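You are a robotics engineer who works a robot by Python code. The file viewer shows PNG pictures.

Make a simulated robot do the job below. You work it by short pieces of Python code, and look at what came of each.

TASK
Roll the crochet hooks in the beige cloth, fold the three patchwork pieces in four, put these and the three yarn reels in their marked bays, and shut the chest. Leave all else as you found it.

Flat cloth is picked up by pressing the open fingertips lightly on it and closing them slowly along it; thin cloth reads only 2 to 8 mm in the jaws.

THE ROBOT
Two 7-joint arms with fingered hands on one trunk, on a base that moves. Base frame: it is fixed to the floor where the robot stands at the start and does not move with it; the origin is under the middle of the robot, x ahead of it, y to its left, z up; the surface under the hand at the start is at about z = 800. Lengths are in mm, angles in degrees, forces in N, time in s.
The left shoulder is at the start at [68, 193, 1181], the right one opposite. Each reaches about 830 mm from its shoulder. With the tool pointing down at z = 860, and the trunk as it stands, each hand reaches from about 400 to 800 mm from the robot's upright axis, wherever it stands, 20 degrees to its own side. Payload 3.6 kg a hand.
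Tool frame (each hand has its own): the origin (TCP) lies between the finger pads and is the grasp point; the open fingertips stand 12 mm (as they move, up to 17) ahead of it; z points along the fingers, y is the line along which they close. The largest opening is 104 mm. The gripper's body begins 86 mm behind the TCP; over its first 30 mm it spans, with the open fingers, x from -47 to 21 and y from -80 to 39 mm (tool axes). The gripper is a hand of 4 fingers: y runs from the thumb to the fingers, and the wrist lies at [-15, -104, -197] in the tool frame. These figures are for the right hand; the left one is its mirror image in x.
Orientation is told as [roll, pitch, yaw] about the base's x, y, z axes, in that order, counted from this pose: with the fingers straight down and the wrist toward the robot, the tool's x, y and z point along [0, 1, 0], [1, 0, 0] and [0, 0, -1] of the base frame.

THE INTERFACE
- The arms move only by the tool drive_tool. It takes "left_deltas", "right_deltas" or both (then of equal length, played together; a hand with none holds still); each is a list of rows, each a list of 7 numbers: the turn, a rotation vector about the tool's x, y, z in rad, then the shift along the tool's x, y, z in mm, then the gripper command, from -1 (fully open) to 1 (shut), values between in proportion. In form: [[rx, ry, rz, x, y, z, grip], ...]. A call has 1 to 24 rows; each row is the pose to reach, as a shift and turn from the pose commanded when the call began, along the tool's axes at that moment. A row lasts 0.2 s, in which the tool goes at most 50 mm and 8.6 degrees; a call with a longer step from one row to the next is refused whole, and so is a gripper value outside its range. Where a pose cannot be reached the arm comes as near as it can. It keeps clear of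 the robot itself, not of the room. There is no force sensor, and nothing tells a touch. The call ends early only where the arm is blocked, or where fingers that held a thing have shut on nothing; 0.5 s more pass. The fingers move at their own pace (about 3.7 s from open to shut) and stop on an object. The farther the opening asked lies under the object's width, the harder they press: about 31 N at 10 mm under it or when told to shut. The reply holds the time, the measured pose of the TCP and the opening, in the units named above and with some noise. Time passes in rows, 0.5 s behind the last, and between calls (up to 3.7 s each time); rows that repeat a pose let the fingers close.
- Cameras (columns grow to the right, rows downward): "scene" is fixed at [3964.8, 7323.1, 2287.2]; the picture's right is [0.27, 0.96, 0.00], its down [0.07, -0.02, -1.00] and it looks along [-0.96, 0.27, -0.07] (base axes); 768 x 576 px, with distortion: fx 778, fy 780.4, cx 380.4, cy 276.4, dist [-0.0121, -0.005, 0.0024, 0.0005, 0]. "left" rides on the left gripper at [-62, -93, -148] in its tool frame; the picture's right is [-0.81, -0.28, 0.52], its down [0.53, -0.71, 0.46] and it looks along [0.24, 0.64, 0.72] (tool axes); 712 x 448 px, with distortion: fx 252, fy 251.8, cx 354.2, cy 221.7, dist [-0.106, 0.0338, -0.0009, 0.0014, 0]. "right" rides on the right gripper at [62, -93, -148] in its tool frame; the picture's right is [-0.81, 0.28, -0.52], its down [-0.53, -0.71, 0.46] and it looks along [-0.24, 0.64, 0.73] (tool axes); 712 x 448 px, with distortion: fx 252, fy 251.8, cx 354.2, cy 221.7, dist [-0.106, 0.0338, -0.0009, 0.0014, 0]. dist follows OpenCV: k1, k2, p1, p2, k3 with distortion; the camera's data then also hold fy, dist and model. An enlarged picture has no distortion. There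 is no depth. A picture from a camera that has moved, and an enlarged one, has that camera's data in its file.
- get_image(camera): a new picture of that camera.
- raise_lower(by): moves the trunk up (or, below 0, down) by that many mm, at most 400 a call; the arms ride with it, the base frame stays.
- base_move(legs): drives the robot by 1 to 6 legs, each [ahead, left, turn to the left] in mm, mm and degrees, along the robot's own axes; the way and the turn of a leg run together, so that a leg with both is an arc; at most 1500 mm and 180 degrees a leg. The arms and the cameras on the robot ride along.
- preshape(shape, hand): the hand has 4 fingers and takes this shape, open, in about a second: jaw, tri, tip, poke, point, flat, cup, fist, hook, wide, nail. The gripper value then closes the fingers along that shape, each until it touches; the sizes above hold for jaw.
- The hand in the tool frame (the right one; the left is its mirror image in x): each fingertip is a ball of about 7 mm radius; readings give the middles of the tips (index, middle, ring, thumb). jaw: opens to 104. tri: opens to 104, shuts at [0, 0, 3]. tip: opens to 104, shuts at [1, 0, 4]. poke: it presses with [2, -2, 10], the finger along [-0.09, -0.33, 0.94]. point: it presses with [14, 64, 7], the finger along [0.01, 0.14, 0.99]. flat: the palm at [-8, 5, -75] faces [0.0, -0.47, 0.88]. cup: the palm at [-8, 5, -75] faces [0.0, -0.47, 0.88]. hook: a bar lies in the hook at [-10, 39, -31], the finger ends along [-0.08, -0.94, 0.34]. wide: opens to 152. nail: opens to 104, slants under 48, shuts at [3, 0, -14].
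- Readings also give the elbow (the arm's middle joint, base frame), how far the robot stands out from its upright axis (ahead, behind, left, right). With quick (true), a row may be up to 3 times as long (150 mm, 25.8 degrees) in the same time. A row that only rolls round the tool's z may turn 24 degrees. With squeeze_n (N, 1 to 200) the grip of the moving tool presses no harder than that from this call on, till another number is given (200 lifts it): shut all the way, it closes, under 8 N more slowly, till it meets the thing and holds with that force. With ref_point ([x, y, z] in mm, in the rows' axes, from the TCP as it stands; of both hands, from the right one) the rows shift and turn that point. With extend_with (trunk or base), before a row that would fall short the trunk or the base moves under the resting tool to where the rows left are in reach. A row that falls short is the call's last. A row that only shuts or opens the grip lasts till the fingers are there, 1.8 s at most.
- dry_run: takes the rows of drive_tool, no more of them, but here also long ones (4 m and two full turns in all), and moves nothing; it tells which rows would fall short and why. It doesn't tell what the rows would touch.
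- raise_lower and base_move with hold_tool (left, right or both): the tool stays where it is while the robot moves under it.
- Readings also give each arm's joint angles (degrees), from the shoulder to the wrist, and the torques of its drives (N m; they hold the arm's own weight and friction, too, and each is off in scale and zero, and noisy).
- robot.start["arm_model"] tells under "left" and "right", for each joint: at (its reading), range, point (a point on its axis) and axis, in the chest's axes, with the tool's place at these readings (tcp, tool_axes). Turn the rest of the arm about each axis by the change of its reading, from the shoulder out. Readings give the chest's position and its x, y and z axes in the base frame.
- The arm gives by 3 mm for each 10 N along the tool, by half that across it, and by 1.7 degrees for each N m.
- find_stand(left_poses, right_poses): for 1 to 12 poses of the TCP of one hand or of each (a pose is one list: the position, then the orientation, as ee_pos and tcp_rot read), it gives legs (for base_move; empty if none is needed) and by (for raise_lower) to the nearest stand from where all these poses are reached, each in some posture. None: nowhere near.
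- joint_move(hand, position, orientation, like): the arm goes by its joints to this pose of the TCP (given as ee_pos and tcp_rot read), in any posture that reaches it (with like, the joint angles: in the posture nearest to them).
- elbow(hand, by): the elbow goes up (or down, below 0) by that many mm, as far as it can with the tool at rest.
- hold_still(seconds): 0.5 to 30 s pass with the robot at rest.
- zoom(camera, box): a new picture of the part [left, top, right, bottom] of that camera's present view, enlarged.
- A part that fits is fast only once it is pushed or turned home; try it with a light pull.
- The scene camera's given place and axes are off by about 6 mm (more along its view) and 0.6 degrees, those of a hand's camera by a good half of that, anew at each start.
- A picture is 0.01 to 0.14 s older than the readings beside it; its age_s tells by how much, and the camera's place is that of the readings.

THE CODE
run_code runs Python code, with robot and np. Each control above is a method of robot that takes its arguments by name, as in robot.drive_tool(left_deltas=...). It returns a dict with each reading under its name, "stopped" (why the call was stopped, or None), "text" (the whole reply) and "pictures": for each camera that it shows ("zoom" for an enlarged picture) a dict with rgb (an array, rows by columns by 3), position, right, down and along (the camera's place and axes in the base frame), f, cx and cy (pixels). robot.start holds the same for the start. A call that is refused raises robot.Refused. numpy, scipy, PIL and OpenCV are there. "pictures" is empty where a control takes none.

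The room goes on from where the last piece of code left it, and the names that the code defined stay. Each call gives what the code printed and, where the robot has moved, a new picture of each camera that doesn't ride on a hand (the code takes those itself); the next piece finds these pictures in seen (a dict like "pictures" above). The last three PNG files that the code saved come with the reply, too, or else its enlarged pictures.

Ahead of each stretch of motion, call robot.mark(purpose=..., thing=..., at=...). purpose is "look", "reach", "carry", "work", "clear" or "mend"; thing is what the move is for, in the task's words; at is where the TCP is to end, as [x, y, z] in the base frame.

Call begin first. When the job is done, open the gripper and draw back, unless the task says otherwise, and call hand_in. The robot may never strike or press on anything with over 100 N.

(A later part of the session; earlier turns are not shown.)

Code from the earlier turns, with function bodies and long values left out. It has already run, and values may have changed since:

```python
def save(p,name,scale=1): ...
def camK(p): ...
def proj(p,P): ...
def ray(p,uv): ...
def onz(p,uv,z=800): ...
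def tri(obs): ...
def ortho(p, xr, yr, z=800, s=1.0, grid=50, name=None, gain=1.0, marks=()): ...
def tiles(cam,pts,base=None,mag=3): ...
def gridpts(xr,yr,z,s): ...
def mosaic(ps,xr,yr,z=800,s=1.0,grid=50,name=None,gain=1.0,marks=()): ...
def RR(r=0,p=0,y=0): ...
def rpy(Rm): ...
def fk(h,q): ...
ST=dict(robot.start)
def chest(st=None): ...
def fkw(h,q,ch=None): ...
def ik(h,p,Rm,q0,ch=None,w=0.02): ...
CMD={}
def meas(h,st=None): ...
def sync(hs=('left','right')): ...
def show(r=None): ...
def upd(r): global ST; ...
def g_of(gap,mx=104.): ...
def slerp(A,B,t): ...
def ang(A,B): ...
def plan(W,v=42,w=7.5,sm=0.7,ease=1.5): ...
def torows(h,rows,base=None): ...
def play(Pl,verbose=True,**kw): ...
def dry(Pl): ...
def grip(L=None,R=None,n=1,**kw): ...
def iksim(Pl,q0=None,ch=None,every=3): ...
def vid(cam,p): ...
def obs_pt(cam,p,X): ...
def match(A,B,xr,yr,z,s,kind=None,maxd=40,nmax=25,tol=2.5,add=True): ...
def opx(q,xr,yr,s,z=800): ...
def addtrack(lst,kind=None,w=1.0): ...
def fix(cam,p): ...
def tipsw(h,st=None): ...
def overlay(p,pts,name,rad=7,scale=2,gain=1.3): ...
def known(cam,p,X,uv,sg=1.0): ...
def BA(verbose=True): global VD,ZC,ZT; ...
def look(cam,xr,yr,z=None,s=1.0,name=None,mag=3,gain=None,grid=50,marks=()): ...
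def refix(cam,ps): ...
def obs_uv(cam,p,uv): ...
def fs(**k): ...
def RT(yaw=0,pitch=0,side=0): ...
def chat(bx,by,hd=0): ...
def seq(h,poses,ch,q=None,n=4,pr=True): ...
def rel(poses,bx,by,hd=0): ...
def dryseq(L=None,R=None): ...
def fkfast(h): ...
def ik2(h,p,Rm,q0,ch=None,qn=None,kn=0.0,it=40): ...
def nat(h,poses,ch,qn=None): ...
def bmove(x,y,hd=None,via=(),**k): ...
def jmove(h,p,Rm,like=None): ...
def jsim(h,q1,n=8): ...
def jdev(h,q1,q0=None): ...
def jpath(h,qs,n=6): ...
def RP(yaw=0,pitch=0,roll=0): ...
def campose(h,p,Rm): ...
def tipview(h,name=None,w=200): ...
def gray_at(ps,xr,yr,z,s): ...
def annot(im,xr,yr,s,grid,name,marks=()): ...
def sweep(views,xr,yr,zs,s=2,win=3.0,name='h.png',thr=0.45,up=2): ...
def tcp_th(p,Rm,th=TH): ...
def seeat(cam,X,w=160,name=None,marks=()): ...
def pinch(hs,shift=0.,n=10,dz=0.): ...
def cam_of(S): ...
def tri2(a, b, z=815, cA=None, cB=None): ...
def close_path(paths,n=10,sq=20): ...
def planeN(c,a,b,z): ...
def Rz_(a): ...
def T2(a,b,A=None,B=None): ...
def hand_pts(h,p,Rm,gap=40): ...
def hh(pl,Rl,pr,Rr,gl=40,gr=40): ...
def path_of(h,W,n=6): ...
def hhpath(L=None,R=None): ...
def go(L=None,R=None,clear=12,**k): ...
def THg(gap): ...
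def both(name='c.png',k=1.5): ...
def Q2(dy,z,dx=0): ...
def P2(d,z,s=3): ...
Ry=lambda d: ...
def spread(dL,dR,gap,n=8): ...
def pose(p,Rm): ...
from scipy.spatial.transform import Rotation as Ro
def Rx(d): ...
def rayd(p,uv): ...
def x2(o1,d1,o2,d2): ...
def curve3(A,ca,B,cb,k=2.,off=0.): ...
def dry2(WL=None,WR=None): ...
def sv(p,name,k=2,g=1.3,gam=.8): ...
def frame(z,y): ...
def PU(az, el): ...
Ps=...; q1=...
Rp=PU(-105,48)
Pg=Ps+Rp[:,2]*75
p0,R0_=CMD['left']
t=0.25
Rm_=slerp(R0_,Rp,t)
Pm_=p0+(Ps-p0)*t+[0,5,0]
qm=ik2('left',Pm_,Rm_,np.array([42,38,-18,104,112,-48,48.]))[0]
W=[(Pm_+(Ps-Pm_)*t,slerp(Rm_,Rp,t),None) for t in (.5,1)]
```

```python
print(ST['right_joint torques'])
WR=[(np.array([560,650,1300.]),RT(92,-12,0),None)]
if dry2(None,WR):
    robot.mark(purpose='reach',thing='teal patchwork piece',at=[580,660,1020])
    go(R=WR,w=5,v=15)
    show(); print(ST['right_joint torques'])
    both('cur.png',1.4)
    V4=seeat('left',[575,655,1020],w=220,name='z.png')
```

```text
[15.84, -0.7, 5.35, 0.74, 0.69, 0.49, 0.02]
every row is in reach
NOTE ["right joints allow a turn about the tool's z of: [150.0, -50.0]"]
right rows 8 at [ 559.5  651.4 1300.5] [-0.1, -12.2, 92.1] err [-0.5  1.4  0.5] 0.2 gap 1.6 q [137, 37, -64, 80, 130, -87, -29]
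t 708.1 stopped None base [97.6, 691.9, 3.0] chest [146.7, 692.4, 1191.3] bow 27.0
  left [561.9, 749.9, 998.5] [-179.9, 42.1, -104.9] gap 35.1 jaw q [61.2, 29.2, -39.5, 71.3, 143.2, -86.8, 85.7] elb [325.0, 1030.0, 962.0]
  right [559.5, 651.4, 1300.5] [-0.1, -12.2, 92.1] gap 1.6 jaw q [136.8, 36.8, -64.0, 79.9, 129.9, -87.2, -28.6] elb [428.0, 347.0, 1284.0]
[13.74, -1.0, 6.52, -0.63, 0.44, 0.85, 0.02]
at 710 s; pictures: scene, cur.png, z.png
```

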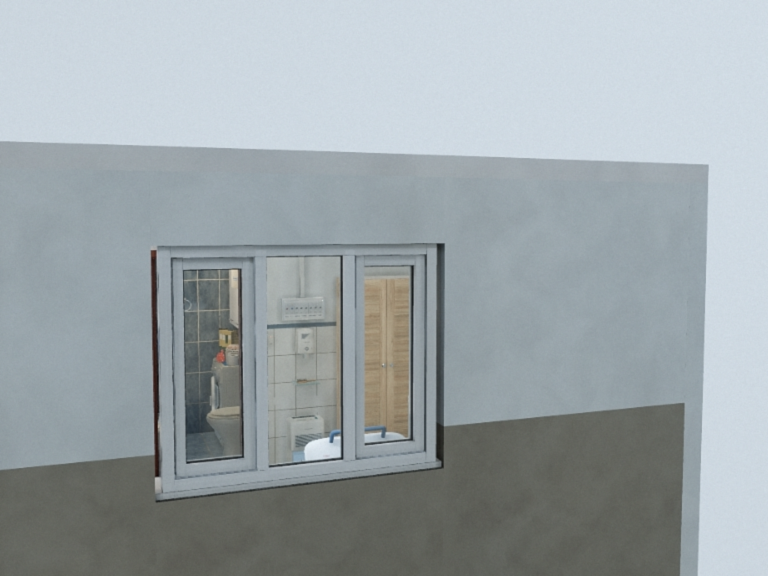

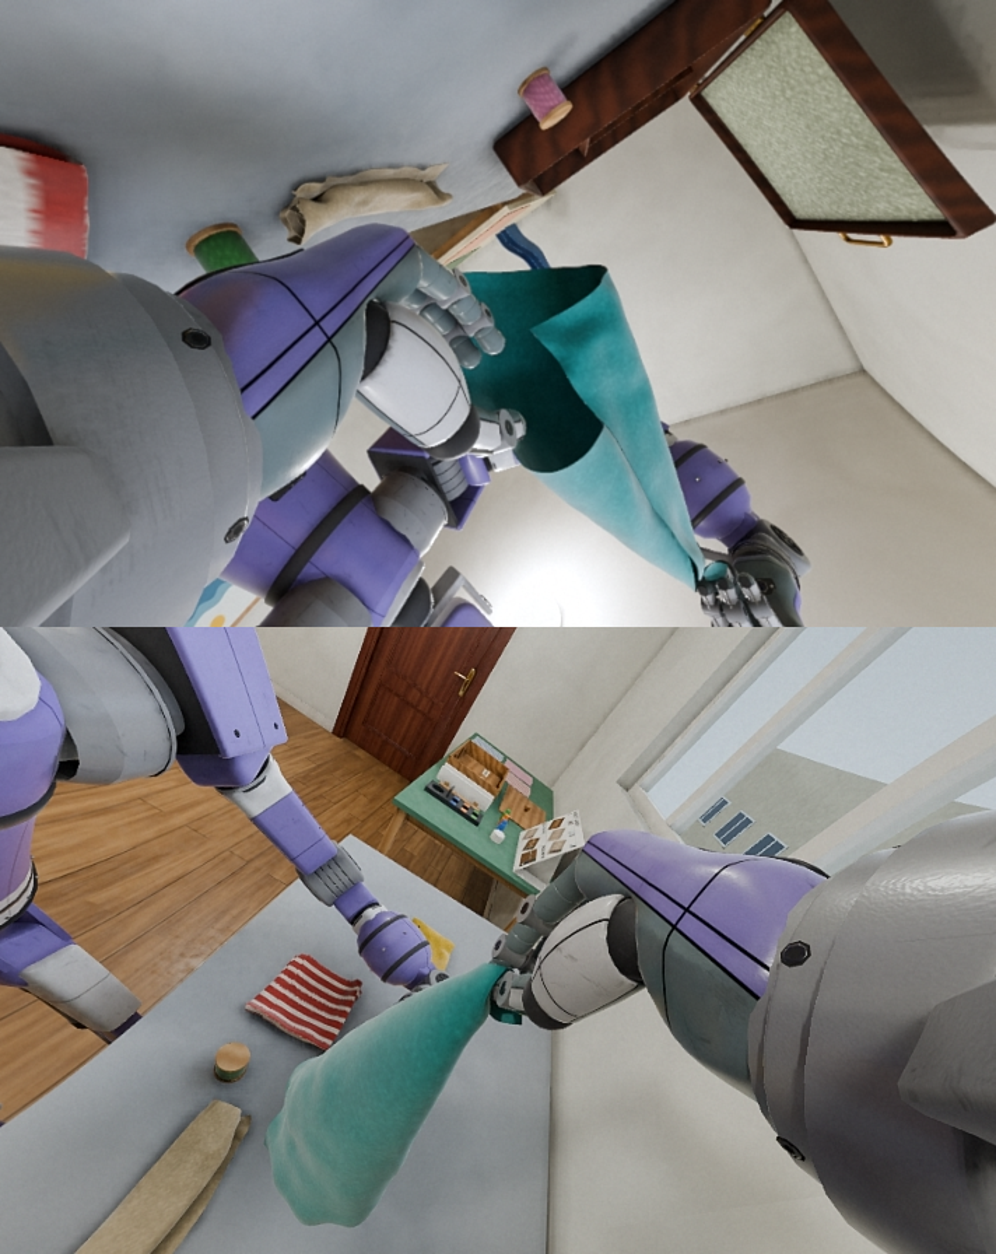

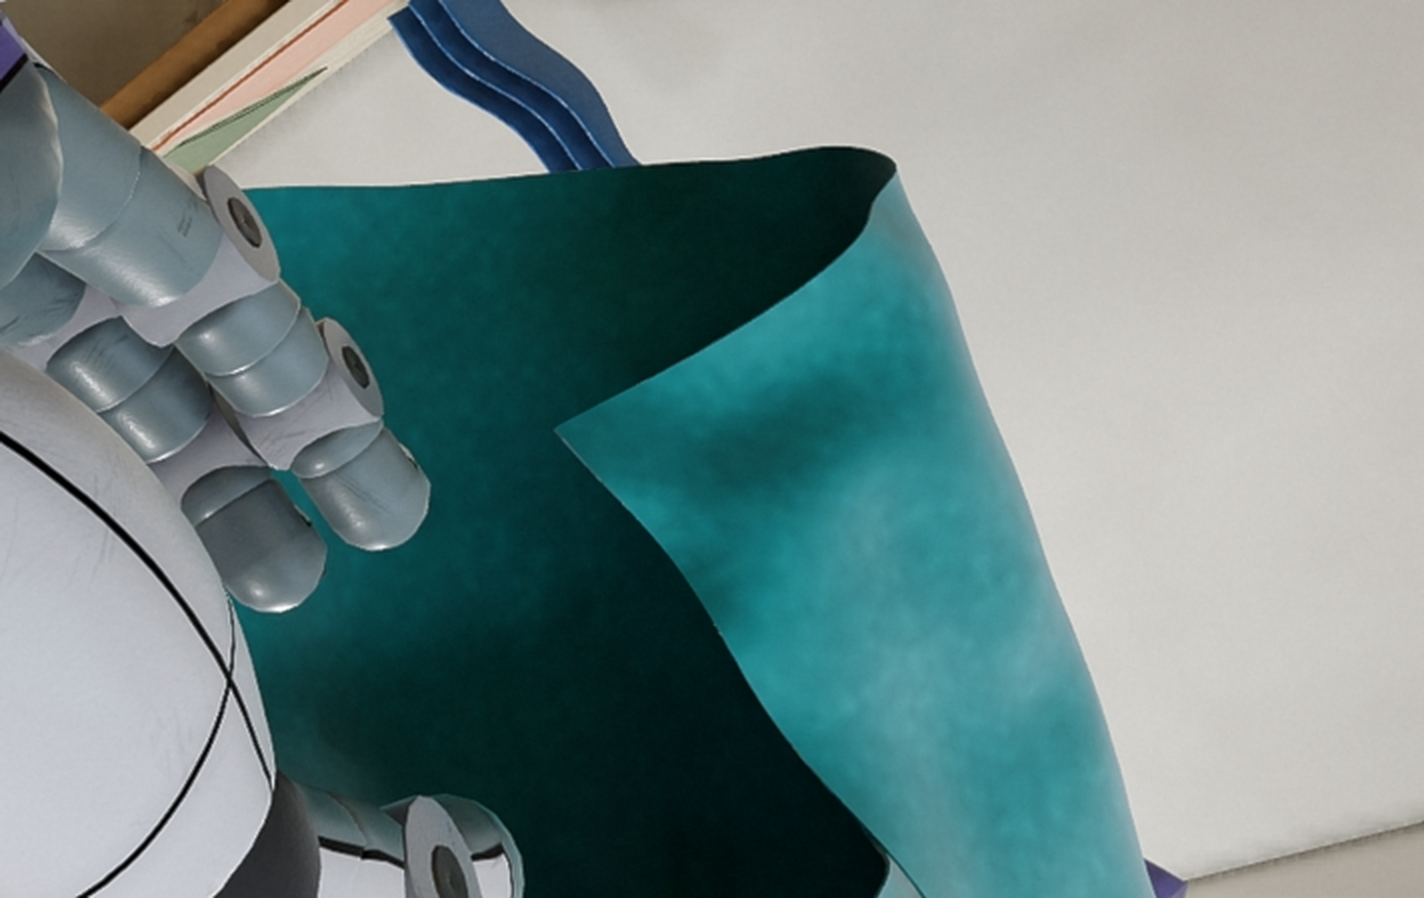

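```python
W=[(np.array([592,712,968.]),Rp,None)]
if dry2(W):
    go(L=W,v=22)
    V5=seeat('left',[575,655,1015],w=220,name='z.png')
    print(V4['position'],V5['position'])
```

```text
every row is in reach
NOTE ["left joints allow a turn about the tool's z of: [140.0, -20.0]"]
left rows 5 at [591.5 711.6 968. ] [-179.9, 42.1, -104.9] err [-0.5 -0.4  0. ] 0.1 gap 35.1 q [66, 19, -42, 55, 140, -90, 80]
[670.67359869 897.18857896 950.59108031] [700.47444841 858.68091573 919.89224931]
at 711 s; pictures: scene, z.png
```

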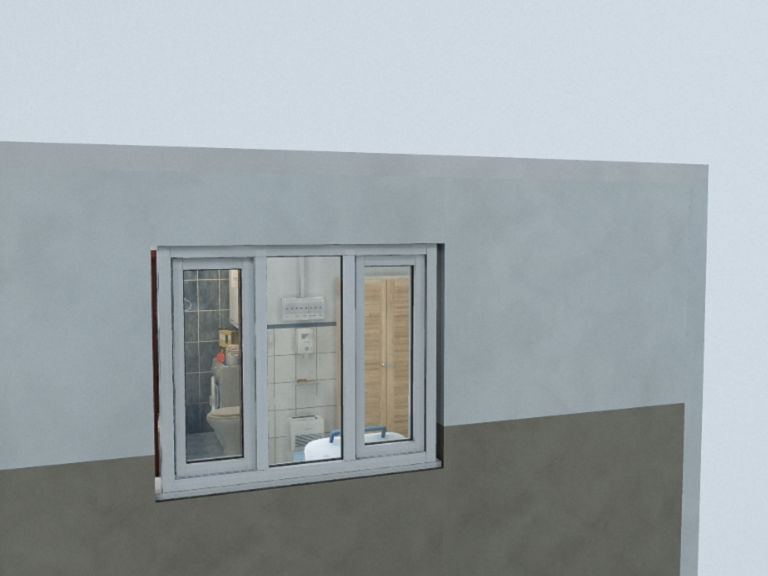

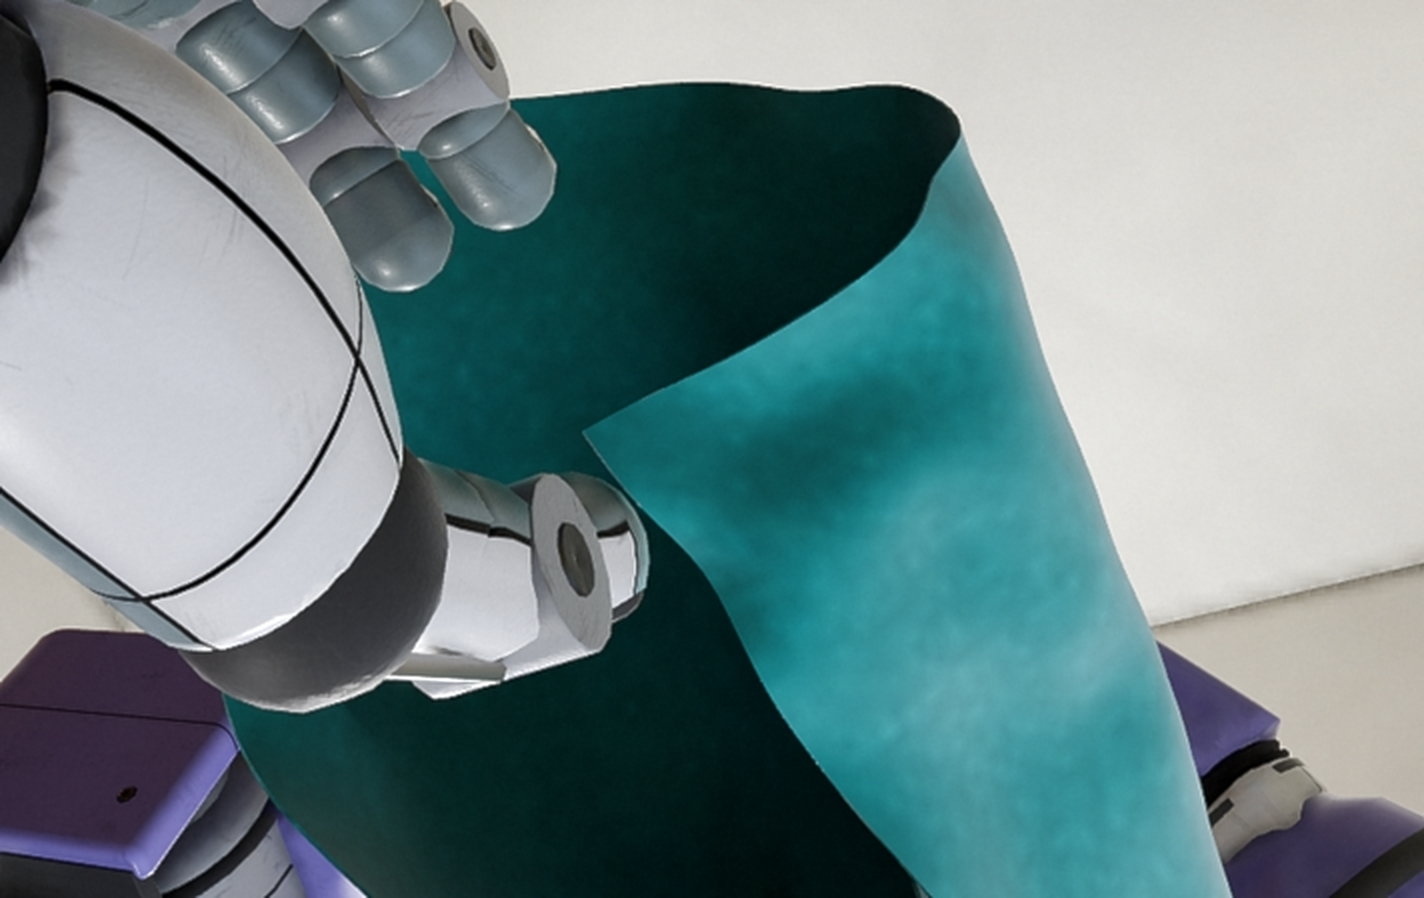

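```python
P,e=x2(*rayd(V4,np.array([555,430])/2.),*rayd(V5,np.array([583,431])/2.)); print(np.round(P,1),round(e,1))
Ea=curve3(V4,[(600,480),(650,535),(700,605),(760,705),(830,790)],V5,[(583,431),(620,485),(660,530),(700,570),(740,640),(780,715),(850,810),(920,890)],off=e)
Eb=curve3(V4,[(620,395),(700,350),(780,302),(840,255),(868,215),(895,170)],V5,[(583,431),(660,390),(760,342),(850,285),(905,240),(930,185),(960,135)],off=e)
Ec=curve3(V4,[(850,148),(780,156),(700,162),(500,178)],V5,[(955,115),(900,85),(820,90),(700,83),(520,99)],off=e)
```

```text
[ 556.   655.7 1006.1] 0.4
(600, 480) [628. 494.] [ 561.1  662.8 1015.7] 0.0
(650, 535) [680. 550.] [ 562.8  662.4 1028.3] -0.0
(700, 605) [732. 626.] [ 564.4  665.2 1042.1] -0.1
(760, 705) [795. 735.] [ 565.2  669.5 1060.6] -0.1
(830, 790) [868. 831.] [ 569.1  673.9 1076.8] 0.1
(620, 395) [651. 395.] [ 567.3  650.  1007.4] 0.0
(700, 350) [733. 355.] [ 583.3  648.4 1007.5] -0.1
(780, 302) [817. 306.] [ 597.5  642.1 1008.2] -0.1
(840, 255) [879. 261.] [ 609.5  639.2 1006.7] 0.0
(868, 215) [903. 241.] [ 619.4  651.4 1000.7] 0.0
(895, 170) [937. 173.] [ 623.1  632.8 1000.1] 0.0
(850, 148) [905.  88.] [ 607.5  575.  1002.3] -0.0
(780, 156) [835.  89.] [594.1 571.6 997. ] 0.1
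(700, 162) [753.  86.] [577.9 566.4 989.9] -0.1
(500, 178) [547.  97.] [540.9 574.5 968.8] -0.1
at 711 s; pictures: none, as the robot has not moved
```

```python
W=[(np.array([581,672,996.]),Rp,None),(np.array([577,657.5,1025.]),Rp,None)]
if dry2(W):
    go(L=W,v=14)
    tipview('left',name='t.png',w=240)
```

```text
every row is in reach
NOTE ["left joints allow a turn about the tool's z of: [120.0, -40.0]"]
left rows 8 at [ 576.5  657.4 1025.1] [-179.9, 42.2, -104.8] err [-0.5 -0.1  0.1] 0.3 gap 35.1 q [65, 20, -43, 73, 139, -77, 90]
at 713 s; pictures: scene, t.png
```

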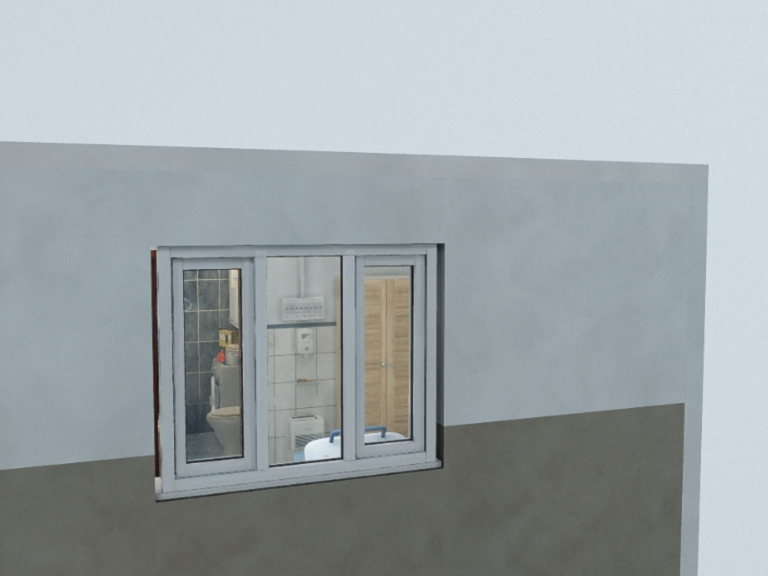

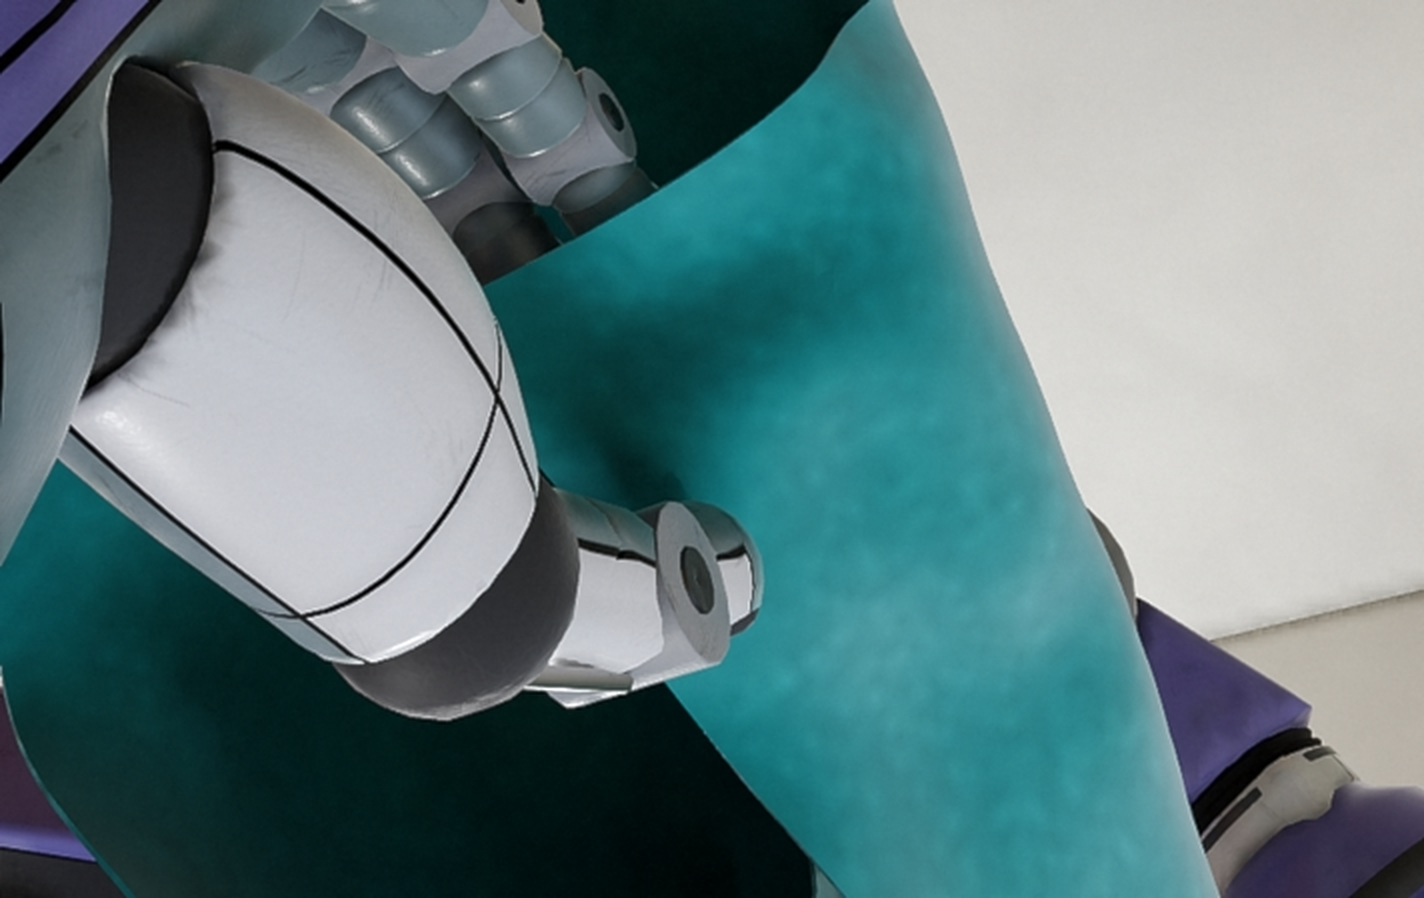

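```python
close_path({'left':(np.array([577,657.5,1029.]),None)},n=7,sq=20)
show()
tipview('left',name='t.png',w=240)
```

```text
left [576.4, 657.4, 1028.5] gap 8.9 [[-6.0, 12.0, 3.4], [11.0, 8.7, 1.5], [27.2, 7.1, -0.4], [-1.4, -1.1, -1.0]]
t 715.7 stopped None base [97.6, 691.9, 3.0] chest [146.7, 692.2, 1191.7] bow 26.9
  left [576.4, 657.4, 1028.5] [-180.0, 42.2, -104.9] gap 8.9 jaw q [65.3, 20.2, -43.0, 73.5, 139.0, -76.4, 90.3] elb [353.0, 985.0, 961.0]
  right [559.9, 651.0, 1300.2] [-0.1, -12.3, 92.2] gap 1.6 jaw q [136.6, 36.8, -64.0, 79.9, 129.9, -87.2, -28.7] elb [428.0, 347.0, 1284.0]
at 716 s; pictures: scene, t.png
```

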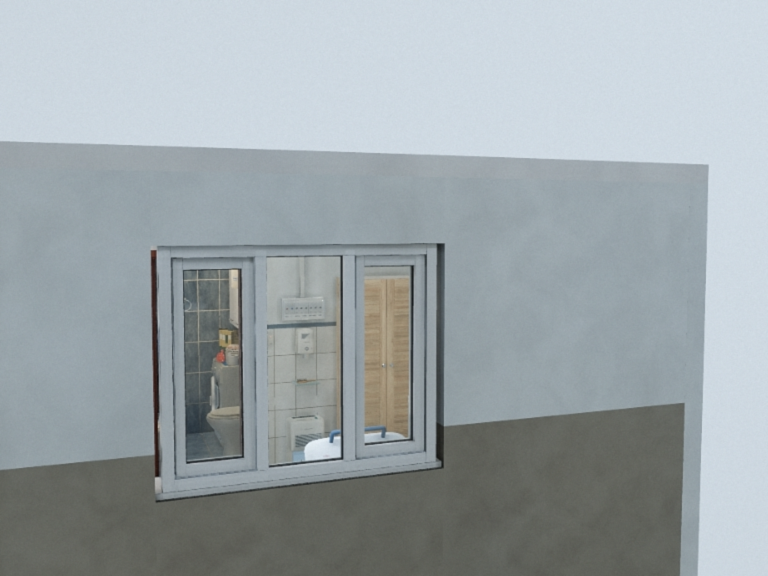

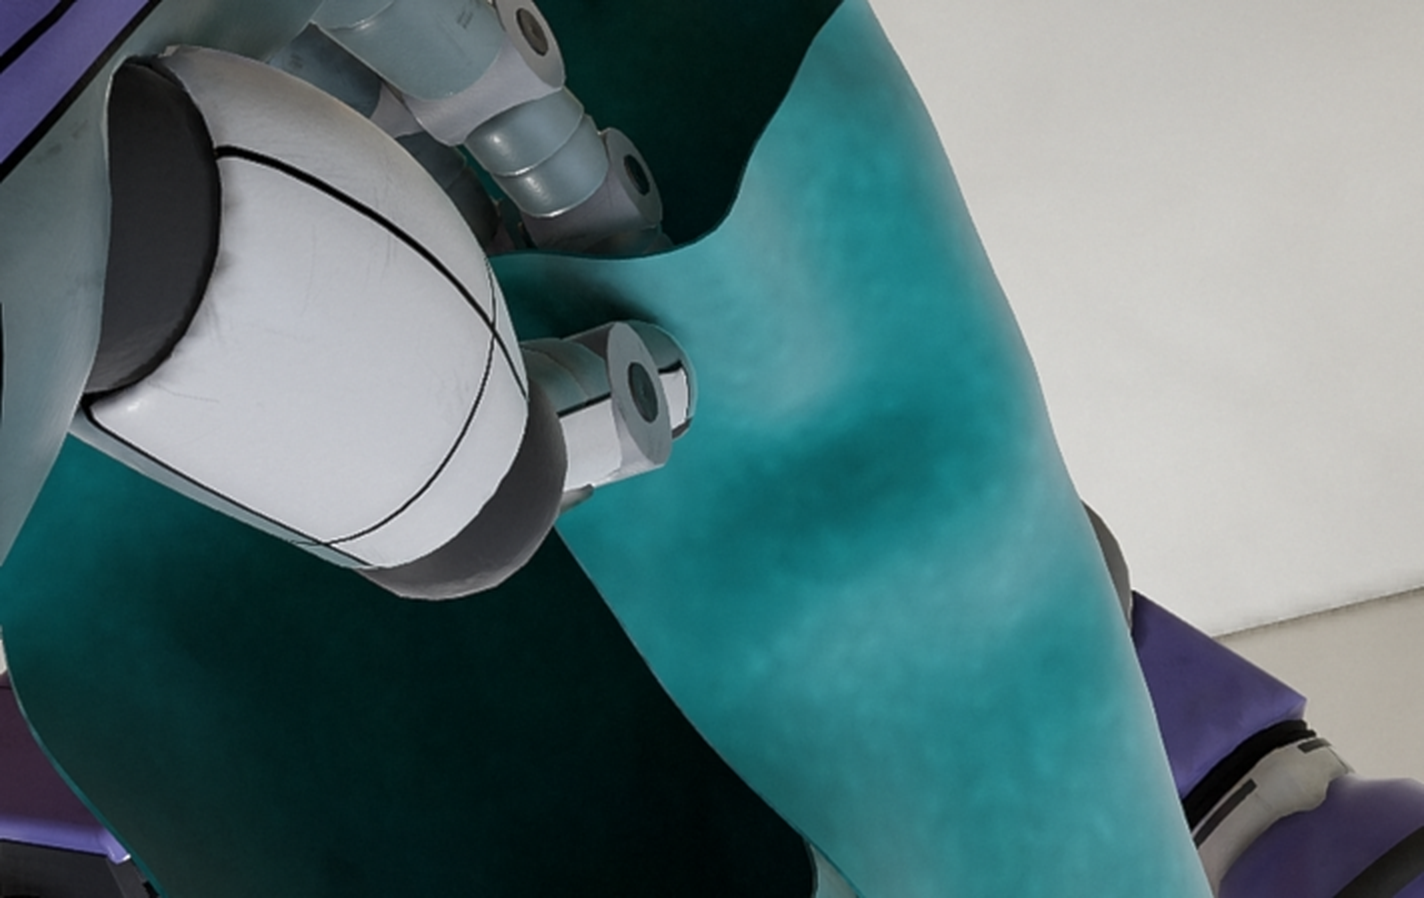

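```python
As=[np.array(v,float) for v in ([575,632,1262],[595,597,1205],[610,560,1130])]
Ds=[A+267*np.array([dx,np.sin(np.radians(a)),-np.cos(np.radians(a))]) for A,a,dx in zip(As,(30,60,90),(.04,.02,0))]
def roll_y(d,Rm): return Ro.from_euler('y',d,degrees=True).as_matrix()@Rm
for sup in (0,20,35):
    WL=[(Ds[0],PU(-95,35),None),(Ds[1],roll_y(sup*.5,PU(-85,20)),None),(Ds[2],roll_y(sup,PU(-78,5)),None)]
    print(sup,np.round(WL[-1][1][:,1],2)); dry2(WL)
for ro,pt in ((0,-35),(-30,-35),(-50,-40),(-70,-45)):
    WR=[(As[0],roll_y(ro*.33,RT(90,-18)),None),(As[1],roll_y(ro*.66,RT(90,-27)),None),(As[2],roll_y(ro,RT(90,pt)),None)]
    print(ro,np.round(WR[-1][1],2).T); dry2(None,WR)
```

```text
0 [ 0.02 -0.09 -1.  ]
every row is in reach
20 [-0.32 -0.09 -0.94]
every row is in reach
35 [-0.56 -0.09 -0.83]
every row is in reach
0 [[-1.    0.    0.  ]
 [ 0.    0.82  0.57]
 [ 0.    0.57 -0.82]]
every row is in reach
-30 [[-0.87  0.   -0.5 ]
 [-0.29  0.82  0.5 ]
 [ 0.41  0.57 -0.71]]
every row is in reach
-50 [[-0.64  0.   -0.77]
 [-0.49  0.77  0.41]
 [ 0.59  0.64 -0.49]]
every row is in reach
-70 [[-0.34  0.   -0.94]
 [-0.66  0.71  0.24]
 [ 0.66  0.71 -0.24]]
every row is in reach
at 723 s; pictures: scene
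```

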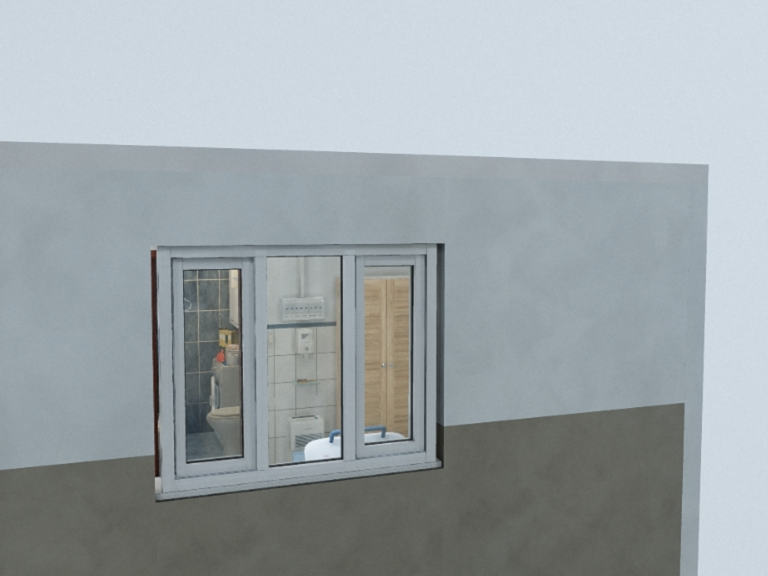

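```python
sup=40; ro=-45; pt=-40
WL=[(Ds[0],roll_y(sup*.1,PU(-95,35)),None),(Ds[1],roll_y(sup*.5,PU(-85,20)),None),(Ds[2],roll_y(sup,PU(-78,5)),None)]
WR=[(As[0],roll_y(ro*.33,RT(90,-20)),None),(As[1],roll_y(ro*.66,RT(90,-30)),None),(As[2],roll_y(ro,RT(90,pt)),None)]
if dry2(WL,WR):
    robot.mark(purpose='work',thing='teal patchwork piece',at=list(Ds[2]))
    go(L=WL,R=WR,v=22,w=6)
    show()
    both('cur.png',1.4)
```

```text
every row is in reach
every row is in reach
NOTE ["left joints allow a turn about the tool's z of: [360.0, -30.0]", "right joints allow a turn about the tool's z of: [80.0, -130.0]"]
left rows 16 at [ 609.1  826.7 1130.1] [84.0, 50.9, -172.4] err [-0.9 -0.3  0.1] 0.2 gap 4.6 q [99, 48, -52, 83, 131, -93, 162]
right rows 16 at [ 610.2  560.5 1130.5] [-52.3, -27.0, 120.5] err [0.2 0.5 0.5] 0.2 gap 1.9 q [83, 68, -44, 104, 146, -54, -107]
t 731.1 stopped None base [97.6, 691.9, 3.0] chest [146.6, 692.3, 1191.6] bow 26.9
  left [609.1, 826.7, 1130.1] [84.0, 50.9, -172.4] gap 4.6 jaw q [99.2, 47.7, -51.7, 82.7, 131.0, -92.9, 162.0] elb [365.0, 1112.1, 1131.0]
  right [610.2, 560.5, 1130.5] [-52.3, -27.0, 120.5] gap 1.9 jaw q [82.7, 67.7, -43.6, 104.3, 145.8, -53.7, -106.9] elb [313.0, 227.0, 1123.0]
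at 732 s; pictures: scene, cur.png
```

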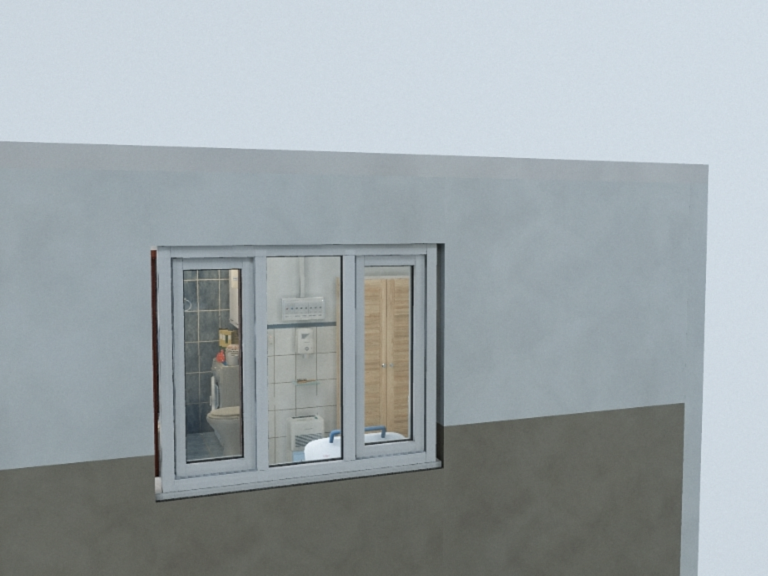

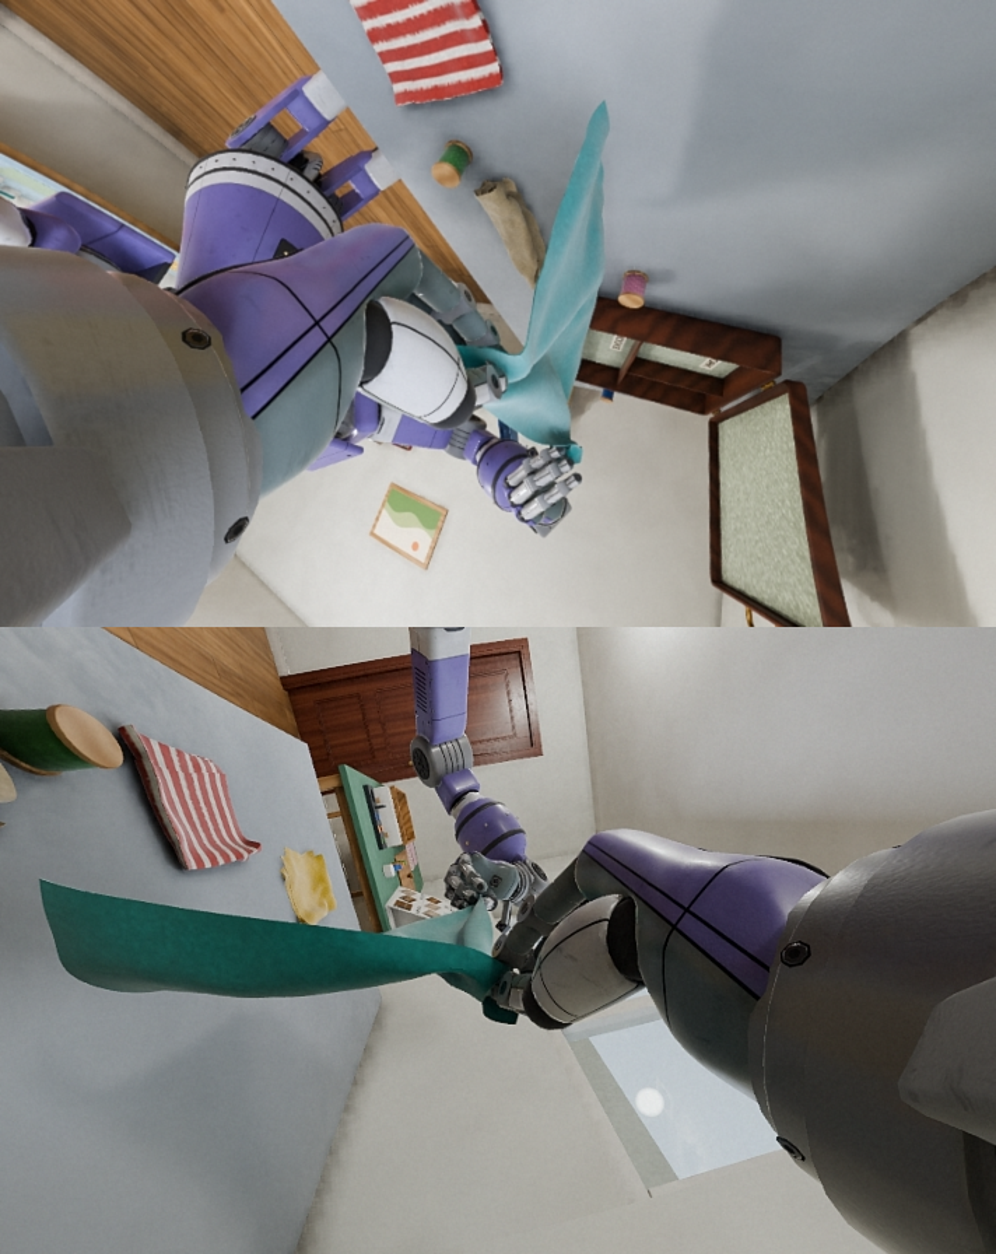

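```python
pl=robot.get_image(camera='left')['pictures']['left']; pr=robot.get_image(camera='right')['pictures']['right']
for nm,p,uv in (('C',pl,np.array([604,101])/1.4),('B',pr,np.array([40,880-627])/1.4),('sil',pr,np.array([75,980-627])/1.4)):
    o=np.array(p['position']); 
    print(nm,[np.round(onz(p,uv,z)) for z in (890,900,910,920)])
def fxy(x,y):
    x=np.array(x,float); x/=np.linalg.norm(x); y=np.array(y,float); y-=x*(x@y); y/=np.linalg.norm(y); return np.c_[x,y,np.cross(x,y)]
for x,y in (([-.3,.35,-.89],[-.7,.55,.45]),([-.2,.2,-.96],[-.8,.55,.3]),([-.1,.4,-.9],[-.75,.55,.35])):
    Rm=fxy(x,y); print(np.round(Rm.T,2)); dry2(None,[(As[2],Rm,None),(np.array([560,560,1030.]),Rm,None),(np.array([620,560,970.]),Rm,None)])
```

```text
C [array([619., 826., 890.]), array([621., 832., 900.]), array([624., 838., 910.]), array([626., 844., 920.])]
B [array([504., 610., 890.]), array([505., 600., 900.]), array([506., 591., 910.]), array([507., 582., 920.])]
sil [array([562., 599., 890.]), array([561., 590., 900.]), array([559., 581., 910.]), array([558., 573., 920.])]
[[-0.3   0.35 -0.89]
 [-0.7   0.55  0.45]
 [ 0.65  0.76  0.08]]
every row is in reach
[[-0.2   0.2  -0.96]
 [-0.79  0.54  0.28]
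 [ 0.58  0.81  0.05]]
every row is in reach
[[-0.1   0.4  -0.91]
 [-0.76  0.56  0.33]
 [ 0.65  0.72  0.25]]
every row is in reach
at 733 s; pictures: scene
```

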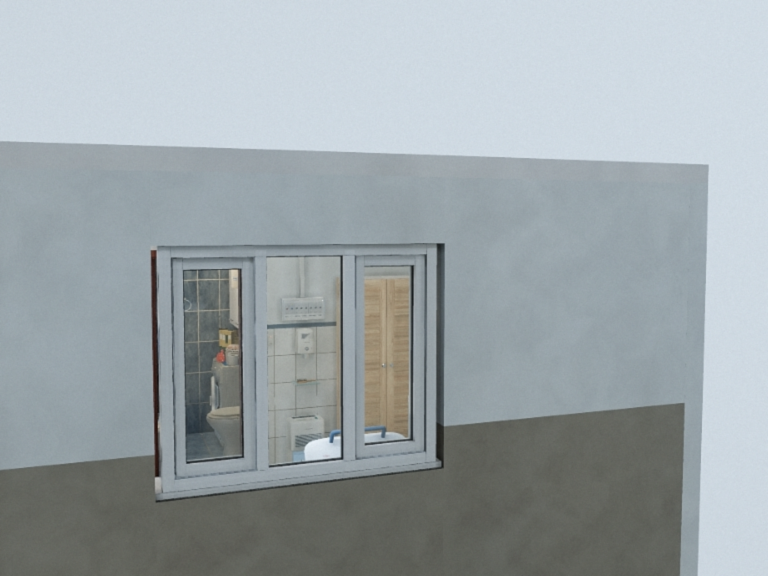

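```python
robot.mark(purpose='work',thing='teal patchwork piece',at=[570,955,1070])
bmove(88,822,3.0)
A_=CMD['right'][0]; D_=CMD['left'][0]; print(A_,D_,np.linalg.norm(A_-D_))
Rm=fxy([-.1,.4,-.9],[-.75,.55,.35])
WR=[(np.array([575,685,1075.]),Rm,None)]; WL=[(np.array([575,955,1075.]),roll_y(35,PU(-78,0)),None)]
if dry2(WL,WR):
    go(L=WL,R=WR,v=16,w=6)
    show()
    both('cur.png',1.4)
```

```text
t 734.9 stopped None base [87.1, 823.9, 3.0] chest [137.5, 822.3, 1191.6] bow 26.9
  left [600.4, 956.6, 1130.0] [84.0, 51.0, -172.3] gap 4.6 jaw q [99.1, 47.7, -51.6, 82.6, 131.0, -92.9, 161.9] elb [356.0, 1242.0, 1130.0]
  right [600.7, 690.4, 1130.3] [-52.4, -27.0, 120.5] gap 1.9 jaw q [82.6, 67.8, -43.5, 104.4, 145.8, -53.6, -107.0] elb [304.0, 357.0, 1123.0]
[ 600.7  690.4 1130.3] [ 600.4  956.6 1130. ] 266.20033809144576
every row is in reach
every row is in reach
NOTE ["left joints allow a turn about the tool's z of: [360.0, -40.0]", "right joints allow a turn about the tool's z of: [180.0, -50.0]"]
left rows 10 at [ 575.   955.7 1075.3] [78.1, 55.0, -179.9] err [0.  0.7 0.3] 0.1 gap 4.6 q [93, 52, -53, 91, 127, -89, 156]
right rows 10 at [ 574.8  685.4 1074.7] [-105.1, -19.7, 143.5] err [-0.2  0.4 -0.3] 0.3 gap 1.9 q [38, 30, 6, 100, 140, -76, -154]
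t 738.3 stopped None base [87.1, 824.2, 3.0] chest [137.5, 823.0, 1191.2] bow 27.0
  left [575.0, 955.7, 1075.3] [78.1, 55.0, -179.9] gap 4.6 jaw q [93.1, 51.7, -52.8, 91.0, 126.7, -89.2, 156.5] elb [334.0, 1257.0, 1112.0]
  right [574.8, 685.4, 1074.7] [-105.1, -19.7, 143.5] gap 1.9 jaw q [37.6, 29.5, 5.6, 99.6, 140.0, -75.9, -154.5] elb [251.0, 479.0, 922.0]
at 739 s; pictures: scene, cur.png
```

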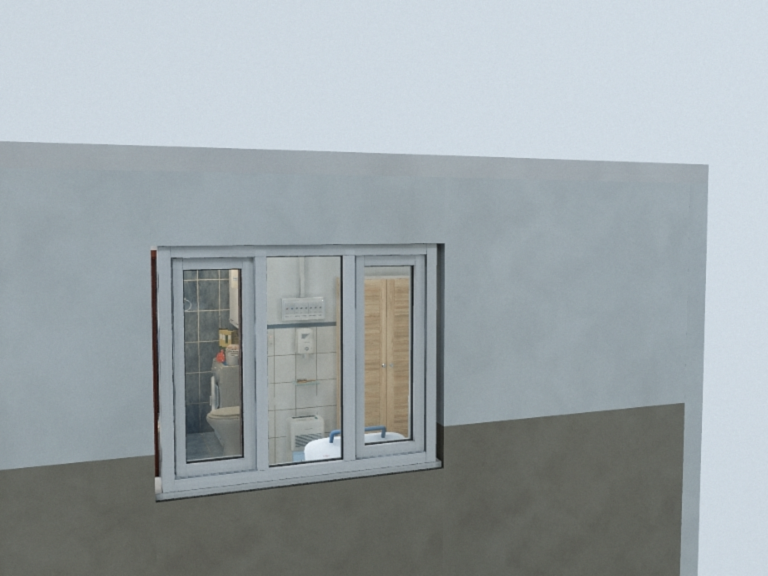

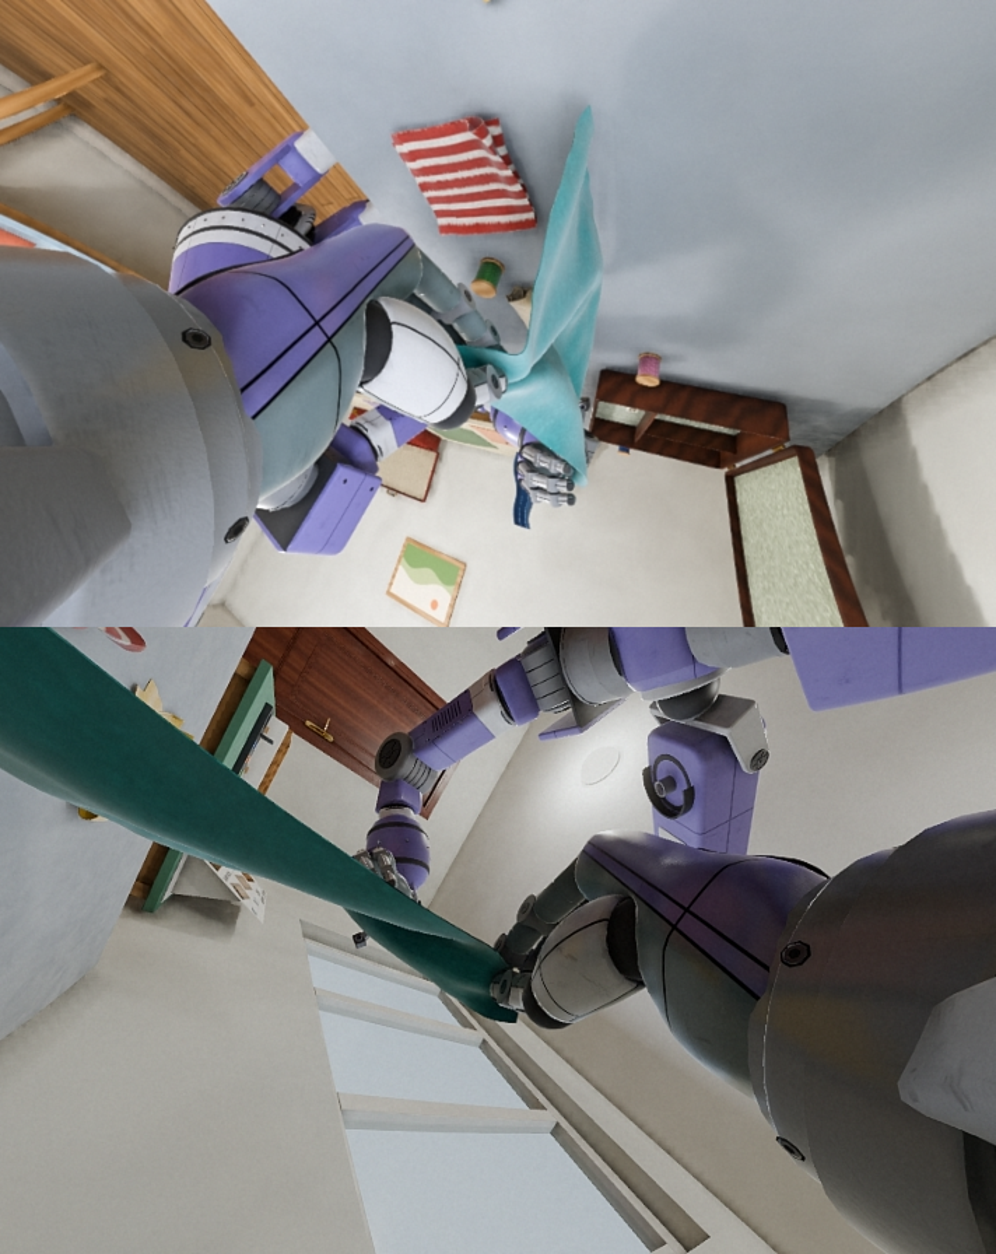

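```python
pl=robot.get_image(camera='left')['pictures']['left']; pr=robot.get_image(camera='right')['pictures']['right']
print(pr['position'],pl['position'])
def ony(p,uv,y):
    r=ray(p,uv); o=np.array(p['position']); d=r if np.ndim(r)==1 else r[1]
    return o+d*(y-o[1])/d[1]
for uv in ([55,628],[200,752],[350,865],[0,768],[110,818],[250,875],[350,905]):
    u=np.array([uv[0],uv[1]-627])/1.4
    print(uv,[np.round(ony(pr,u,y)) for y in (680,710)])
print([np.round(onz(pl,np.array([588,105])/1.4,z)) for z in (840,850,860)])
z1=robot.zoom(camera='left',box=[340,60,480,360])['pictures']['zoom']; sv(z1,'z.png',g=1.1)
```

```text
[543.9 550.6 950.7] [ 653.8 1113.9 1133.8]
[55, 628] [array([528., 680., 904.]), array([524., 710., 893.])]
[200, 752] [array([536., 680., 930.]), array([534., 710., 926.])]
[350, 865] [array([545., 680., 980.]), array([545., 710., 987.])]
[0, 768] [array([561., 680., 905.]), array([565., 710., 895.])]
[110, 818] [array([562., 680., 921.]), array([566., 710., 914.])]
[250, 875] [array([562., 680., 954.]), array([566., 710., 955.])]
[350, 905] [array([558., 680., 986.]), array([561., 710., 994.])]
[array([588., 971., 840.]), array([590., 975., 850.]), array([593., 980., 860.])]
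at 739 s; pictures: z.png
```

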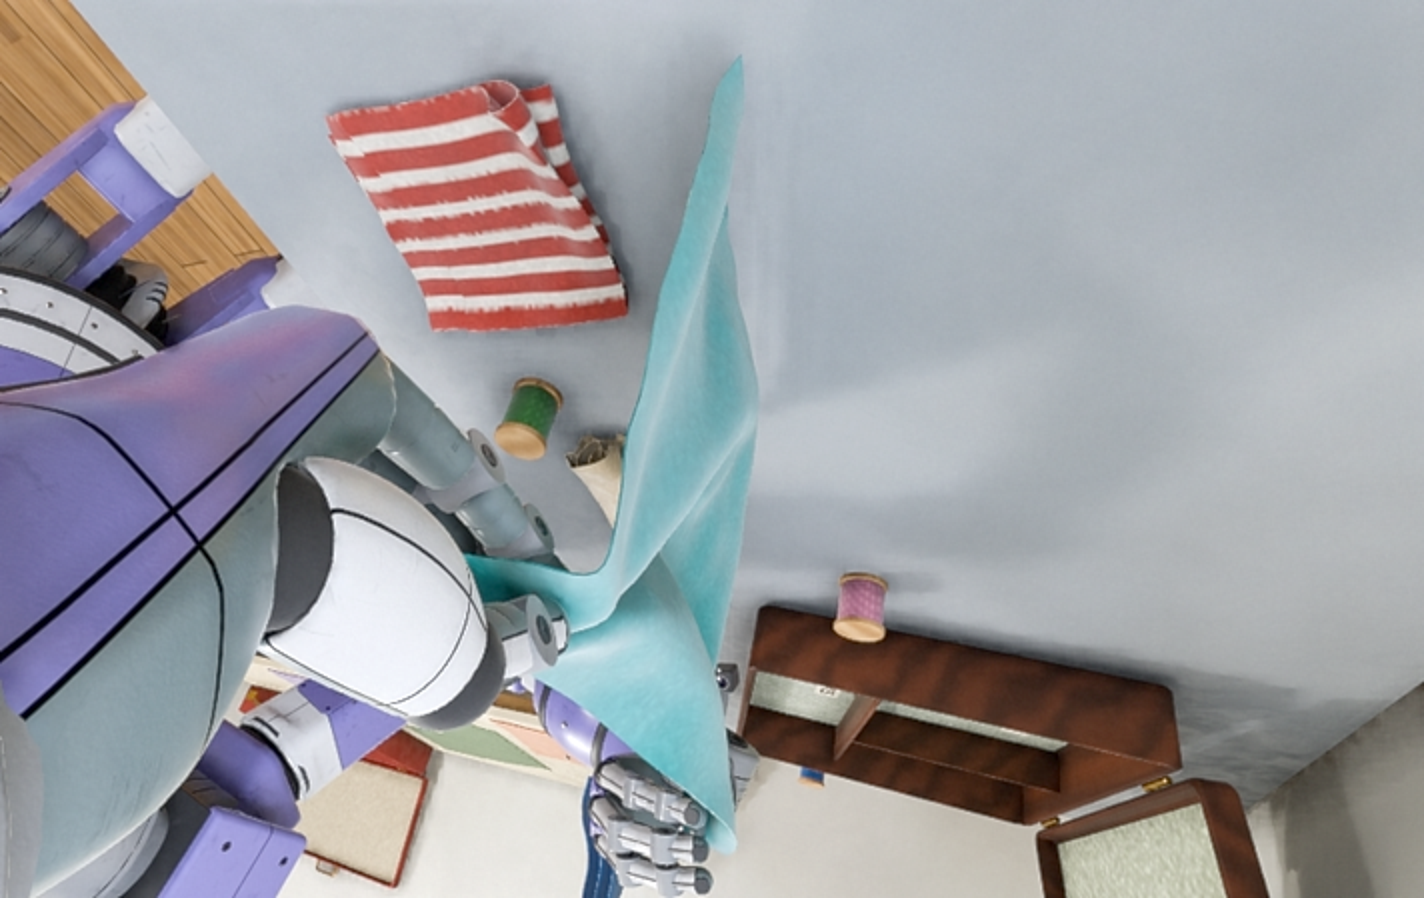

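```python
yA,yD=684,956
def PA(x,z): return np.array([x,yA,z],float)
def PD(x,z): return np.array([x,yD,z],float)
RA1=roll_y(-58,RT(90,-42)); RA2=roll_y(-45,RT(90,-38))
WR=[(PA(535,1052),RA1,None),(PA(570,1018),RA1,None),(PA(625,970),RA2,None),(PA(672,922),RA2,None)]
WL=[(PD(535,1052),roll_y(35,PU(-78,0)),None),(PD(570,1018),roll_y(35,PU(-75,-2)),None),(PD(625,970),roll_y(30,PU(-70,-8)),None),(PD(672,922),roll_y(22,PU(-62,-14)),None)]
dry2(WL,WR)
W2L=WL+[(PD(640,885),PU(-65,-22),None),(PD(590,840),PU(-70,-28),None)]
W2R=WR+[(PA(640,885),roll_y(-35,RT(95,-30)),None),(PA(590,840),roll_y(-28,RT(100,-22)),None)]
dry2(W2L,W2R)
for h,W in (('left',W2L),('right',W2R)):
    for p,Rm,_ in W: print(h,np.round(p),'cam',np.round(p+Rm@[(-62 if h=='left' else 62),-93,-148]),'wr',np.round(p+Rm@[(15 if h=='left' else -15),-104,-197]))
```

```text
every row is in reach
every row is in reach
every row is in reach
every row is in reach
left [ 535.  956. 1052.] cam [ 613. 1114. 1111.] wr [ 549. 1146. 1169.]
left [ 570.  956. 1018.] cam [ 645. 1112. 1085.] wr [ 581. 1139. 1146.]
left [625. 956. 970.] cam [ 692. 1103. 1061.] wr [ 624. 1121. 1121.]
left [672. 956. 922.] cam [ 717. 1092. 1040.] wr [ 643. 1096. 1094.]
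left [640. 956. 885.] cam [ 653. 1075. 1027.] wr [ 566. 1080. 1055.]
left [590. 956. 840.] cam [ 618. 1059.  992.] wr [ 533. 1068. 1024.]
right [ 535.  684. 1052.] cam [ 462.  516. 1025.] wr [ 478.  475. 1105.]
right [ 570.  684. 1018.] cam [497. 516. 991.] wr [ 513.  475. 1071.]
right [625. 684. 970.] cam [539. 520. 968.] wr [ 571.  481. 1045.]
right [672. 684. 922.] cam [586. 520. 920.] wr [618. 481. 997.]
right [640. 684. 885.] cam [554. 525. 924.] wr [ 598.  497. 1000.]
right [590. 684. 840.] cam [510. 534. 913.] wr [562. 519. 988.]
at 739 s; pictures: scene
```

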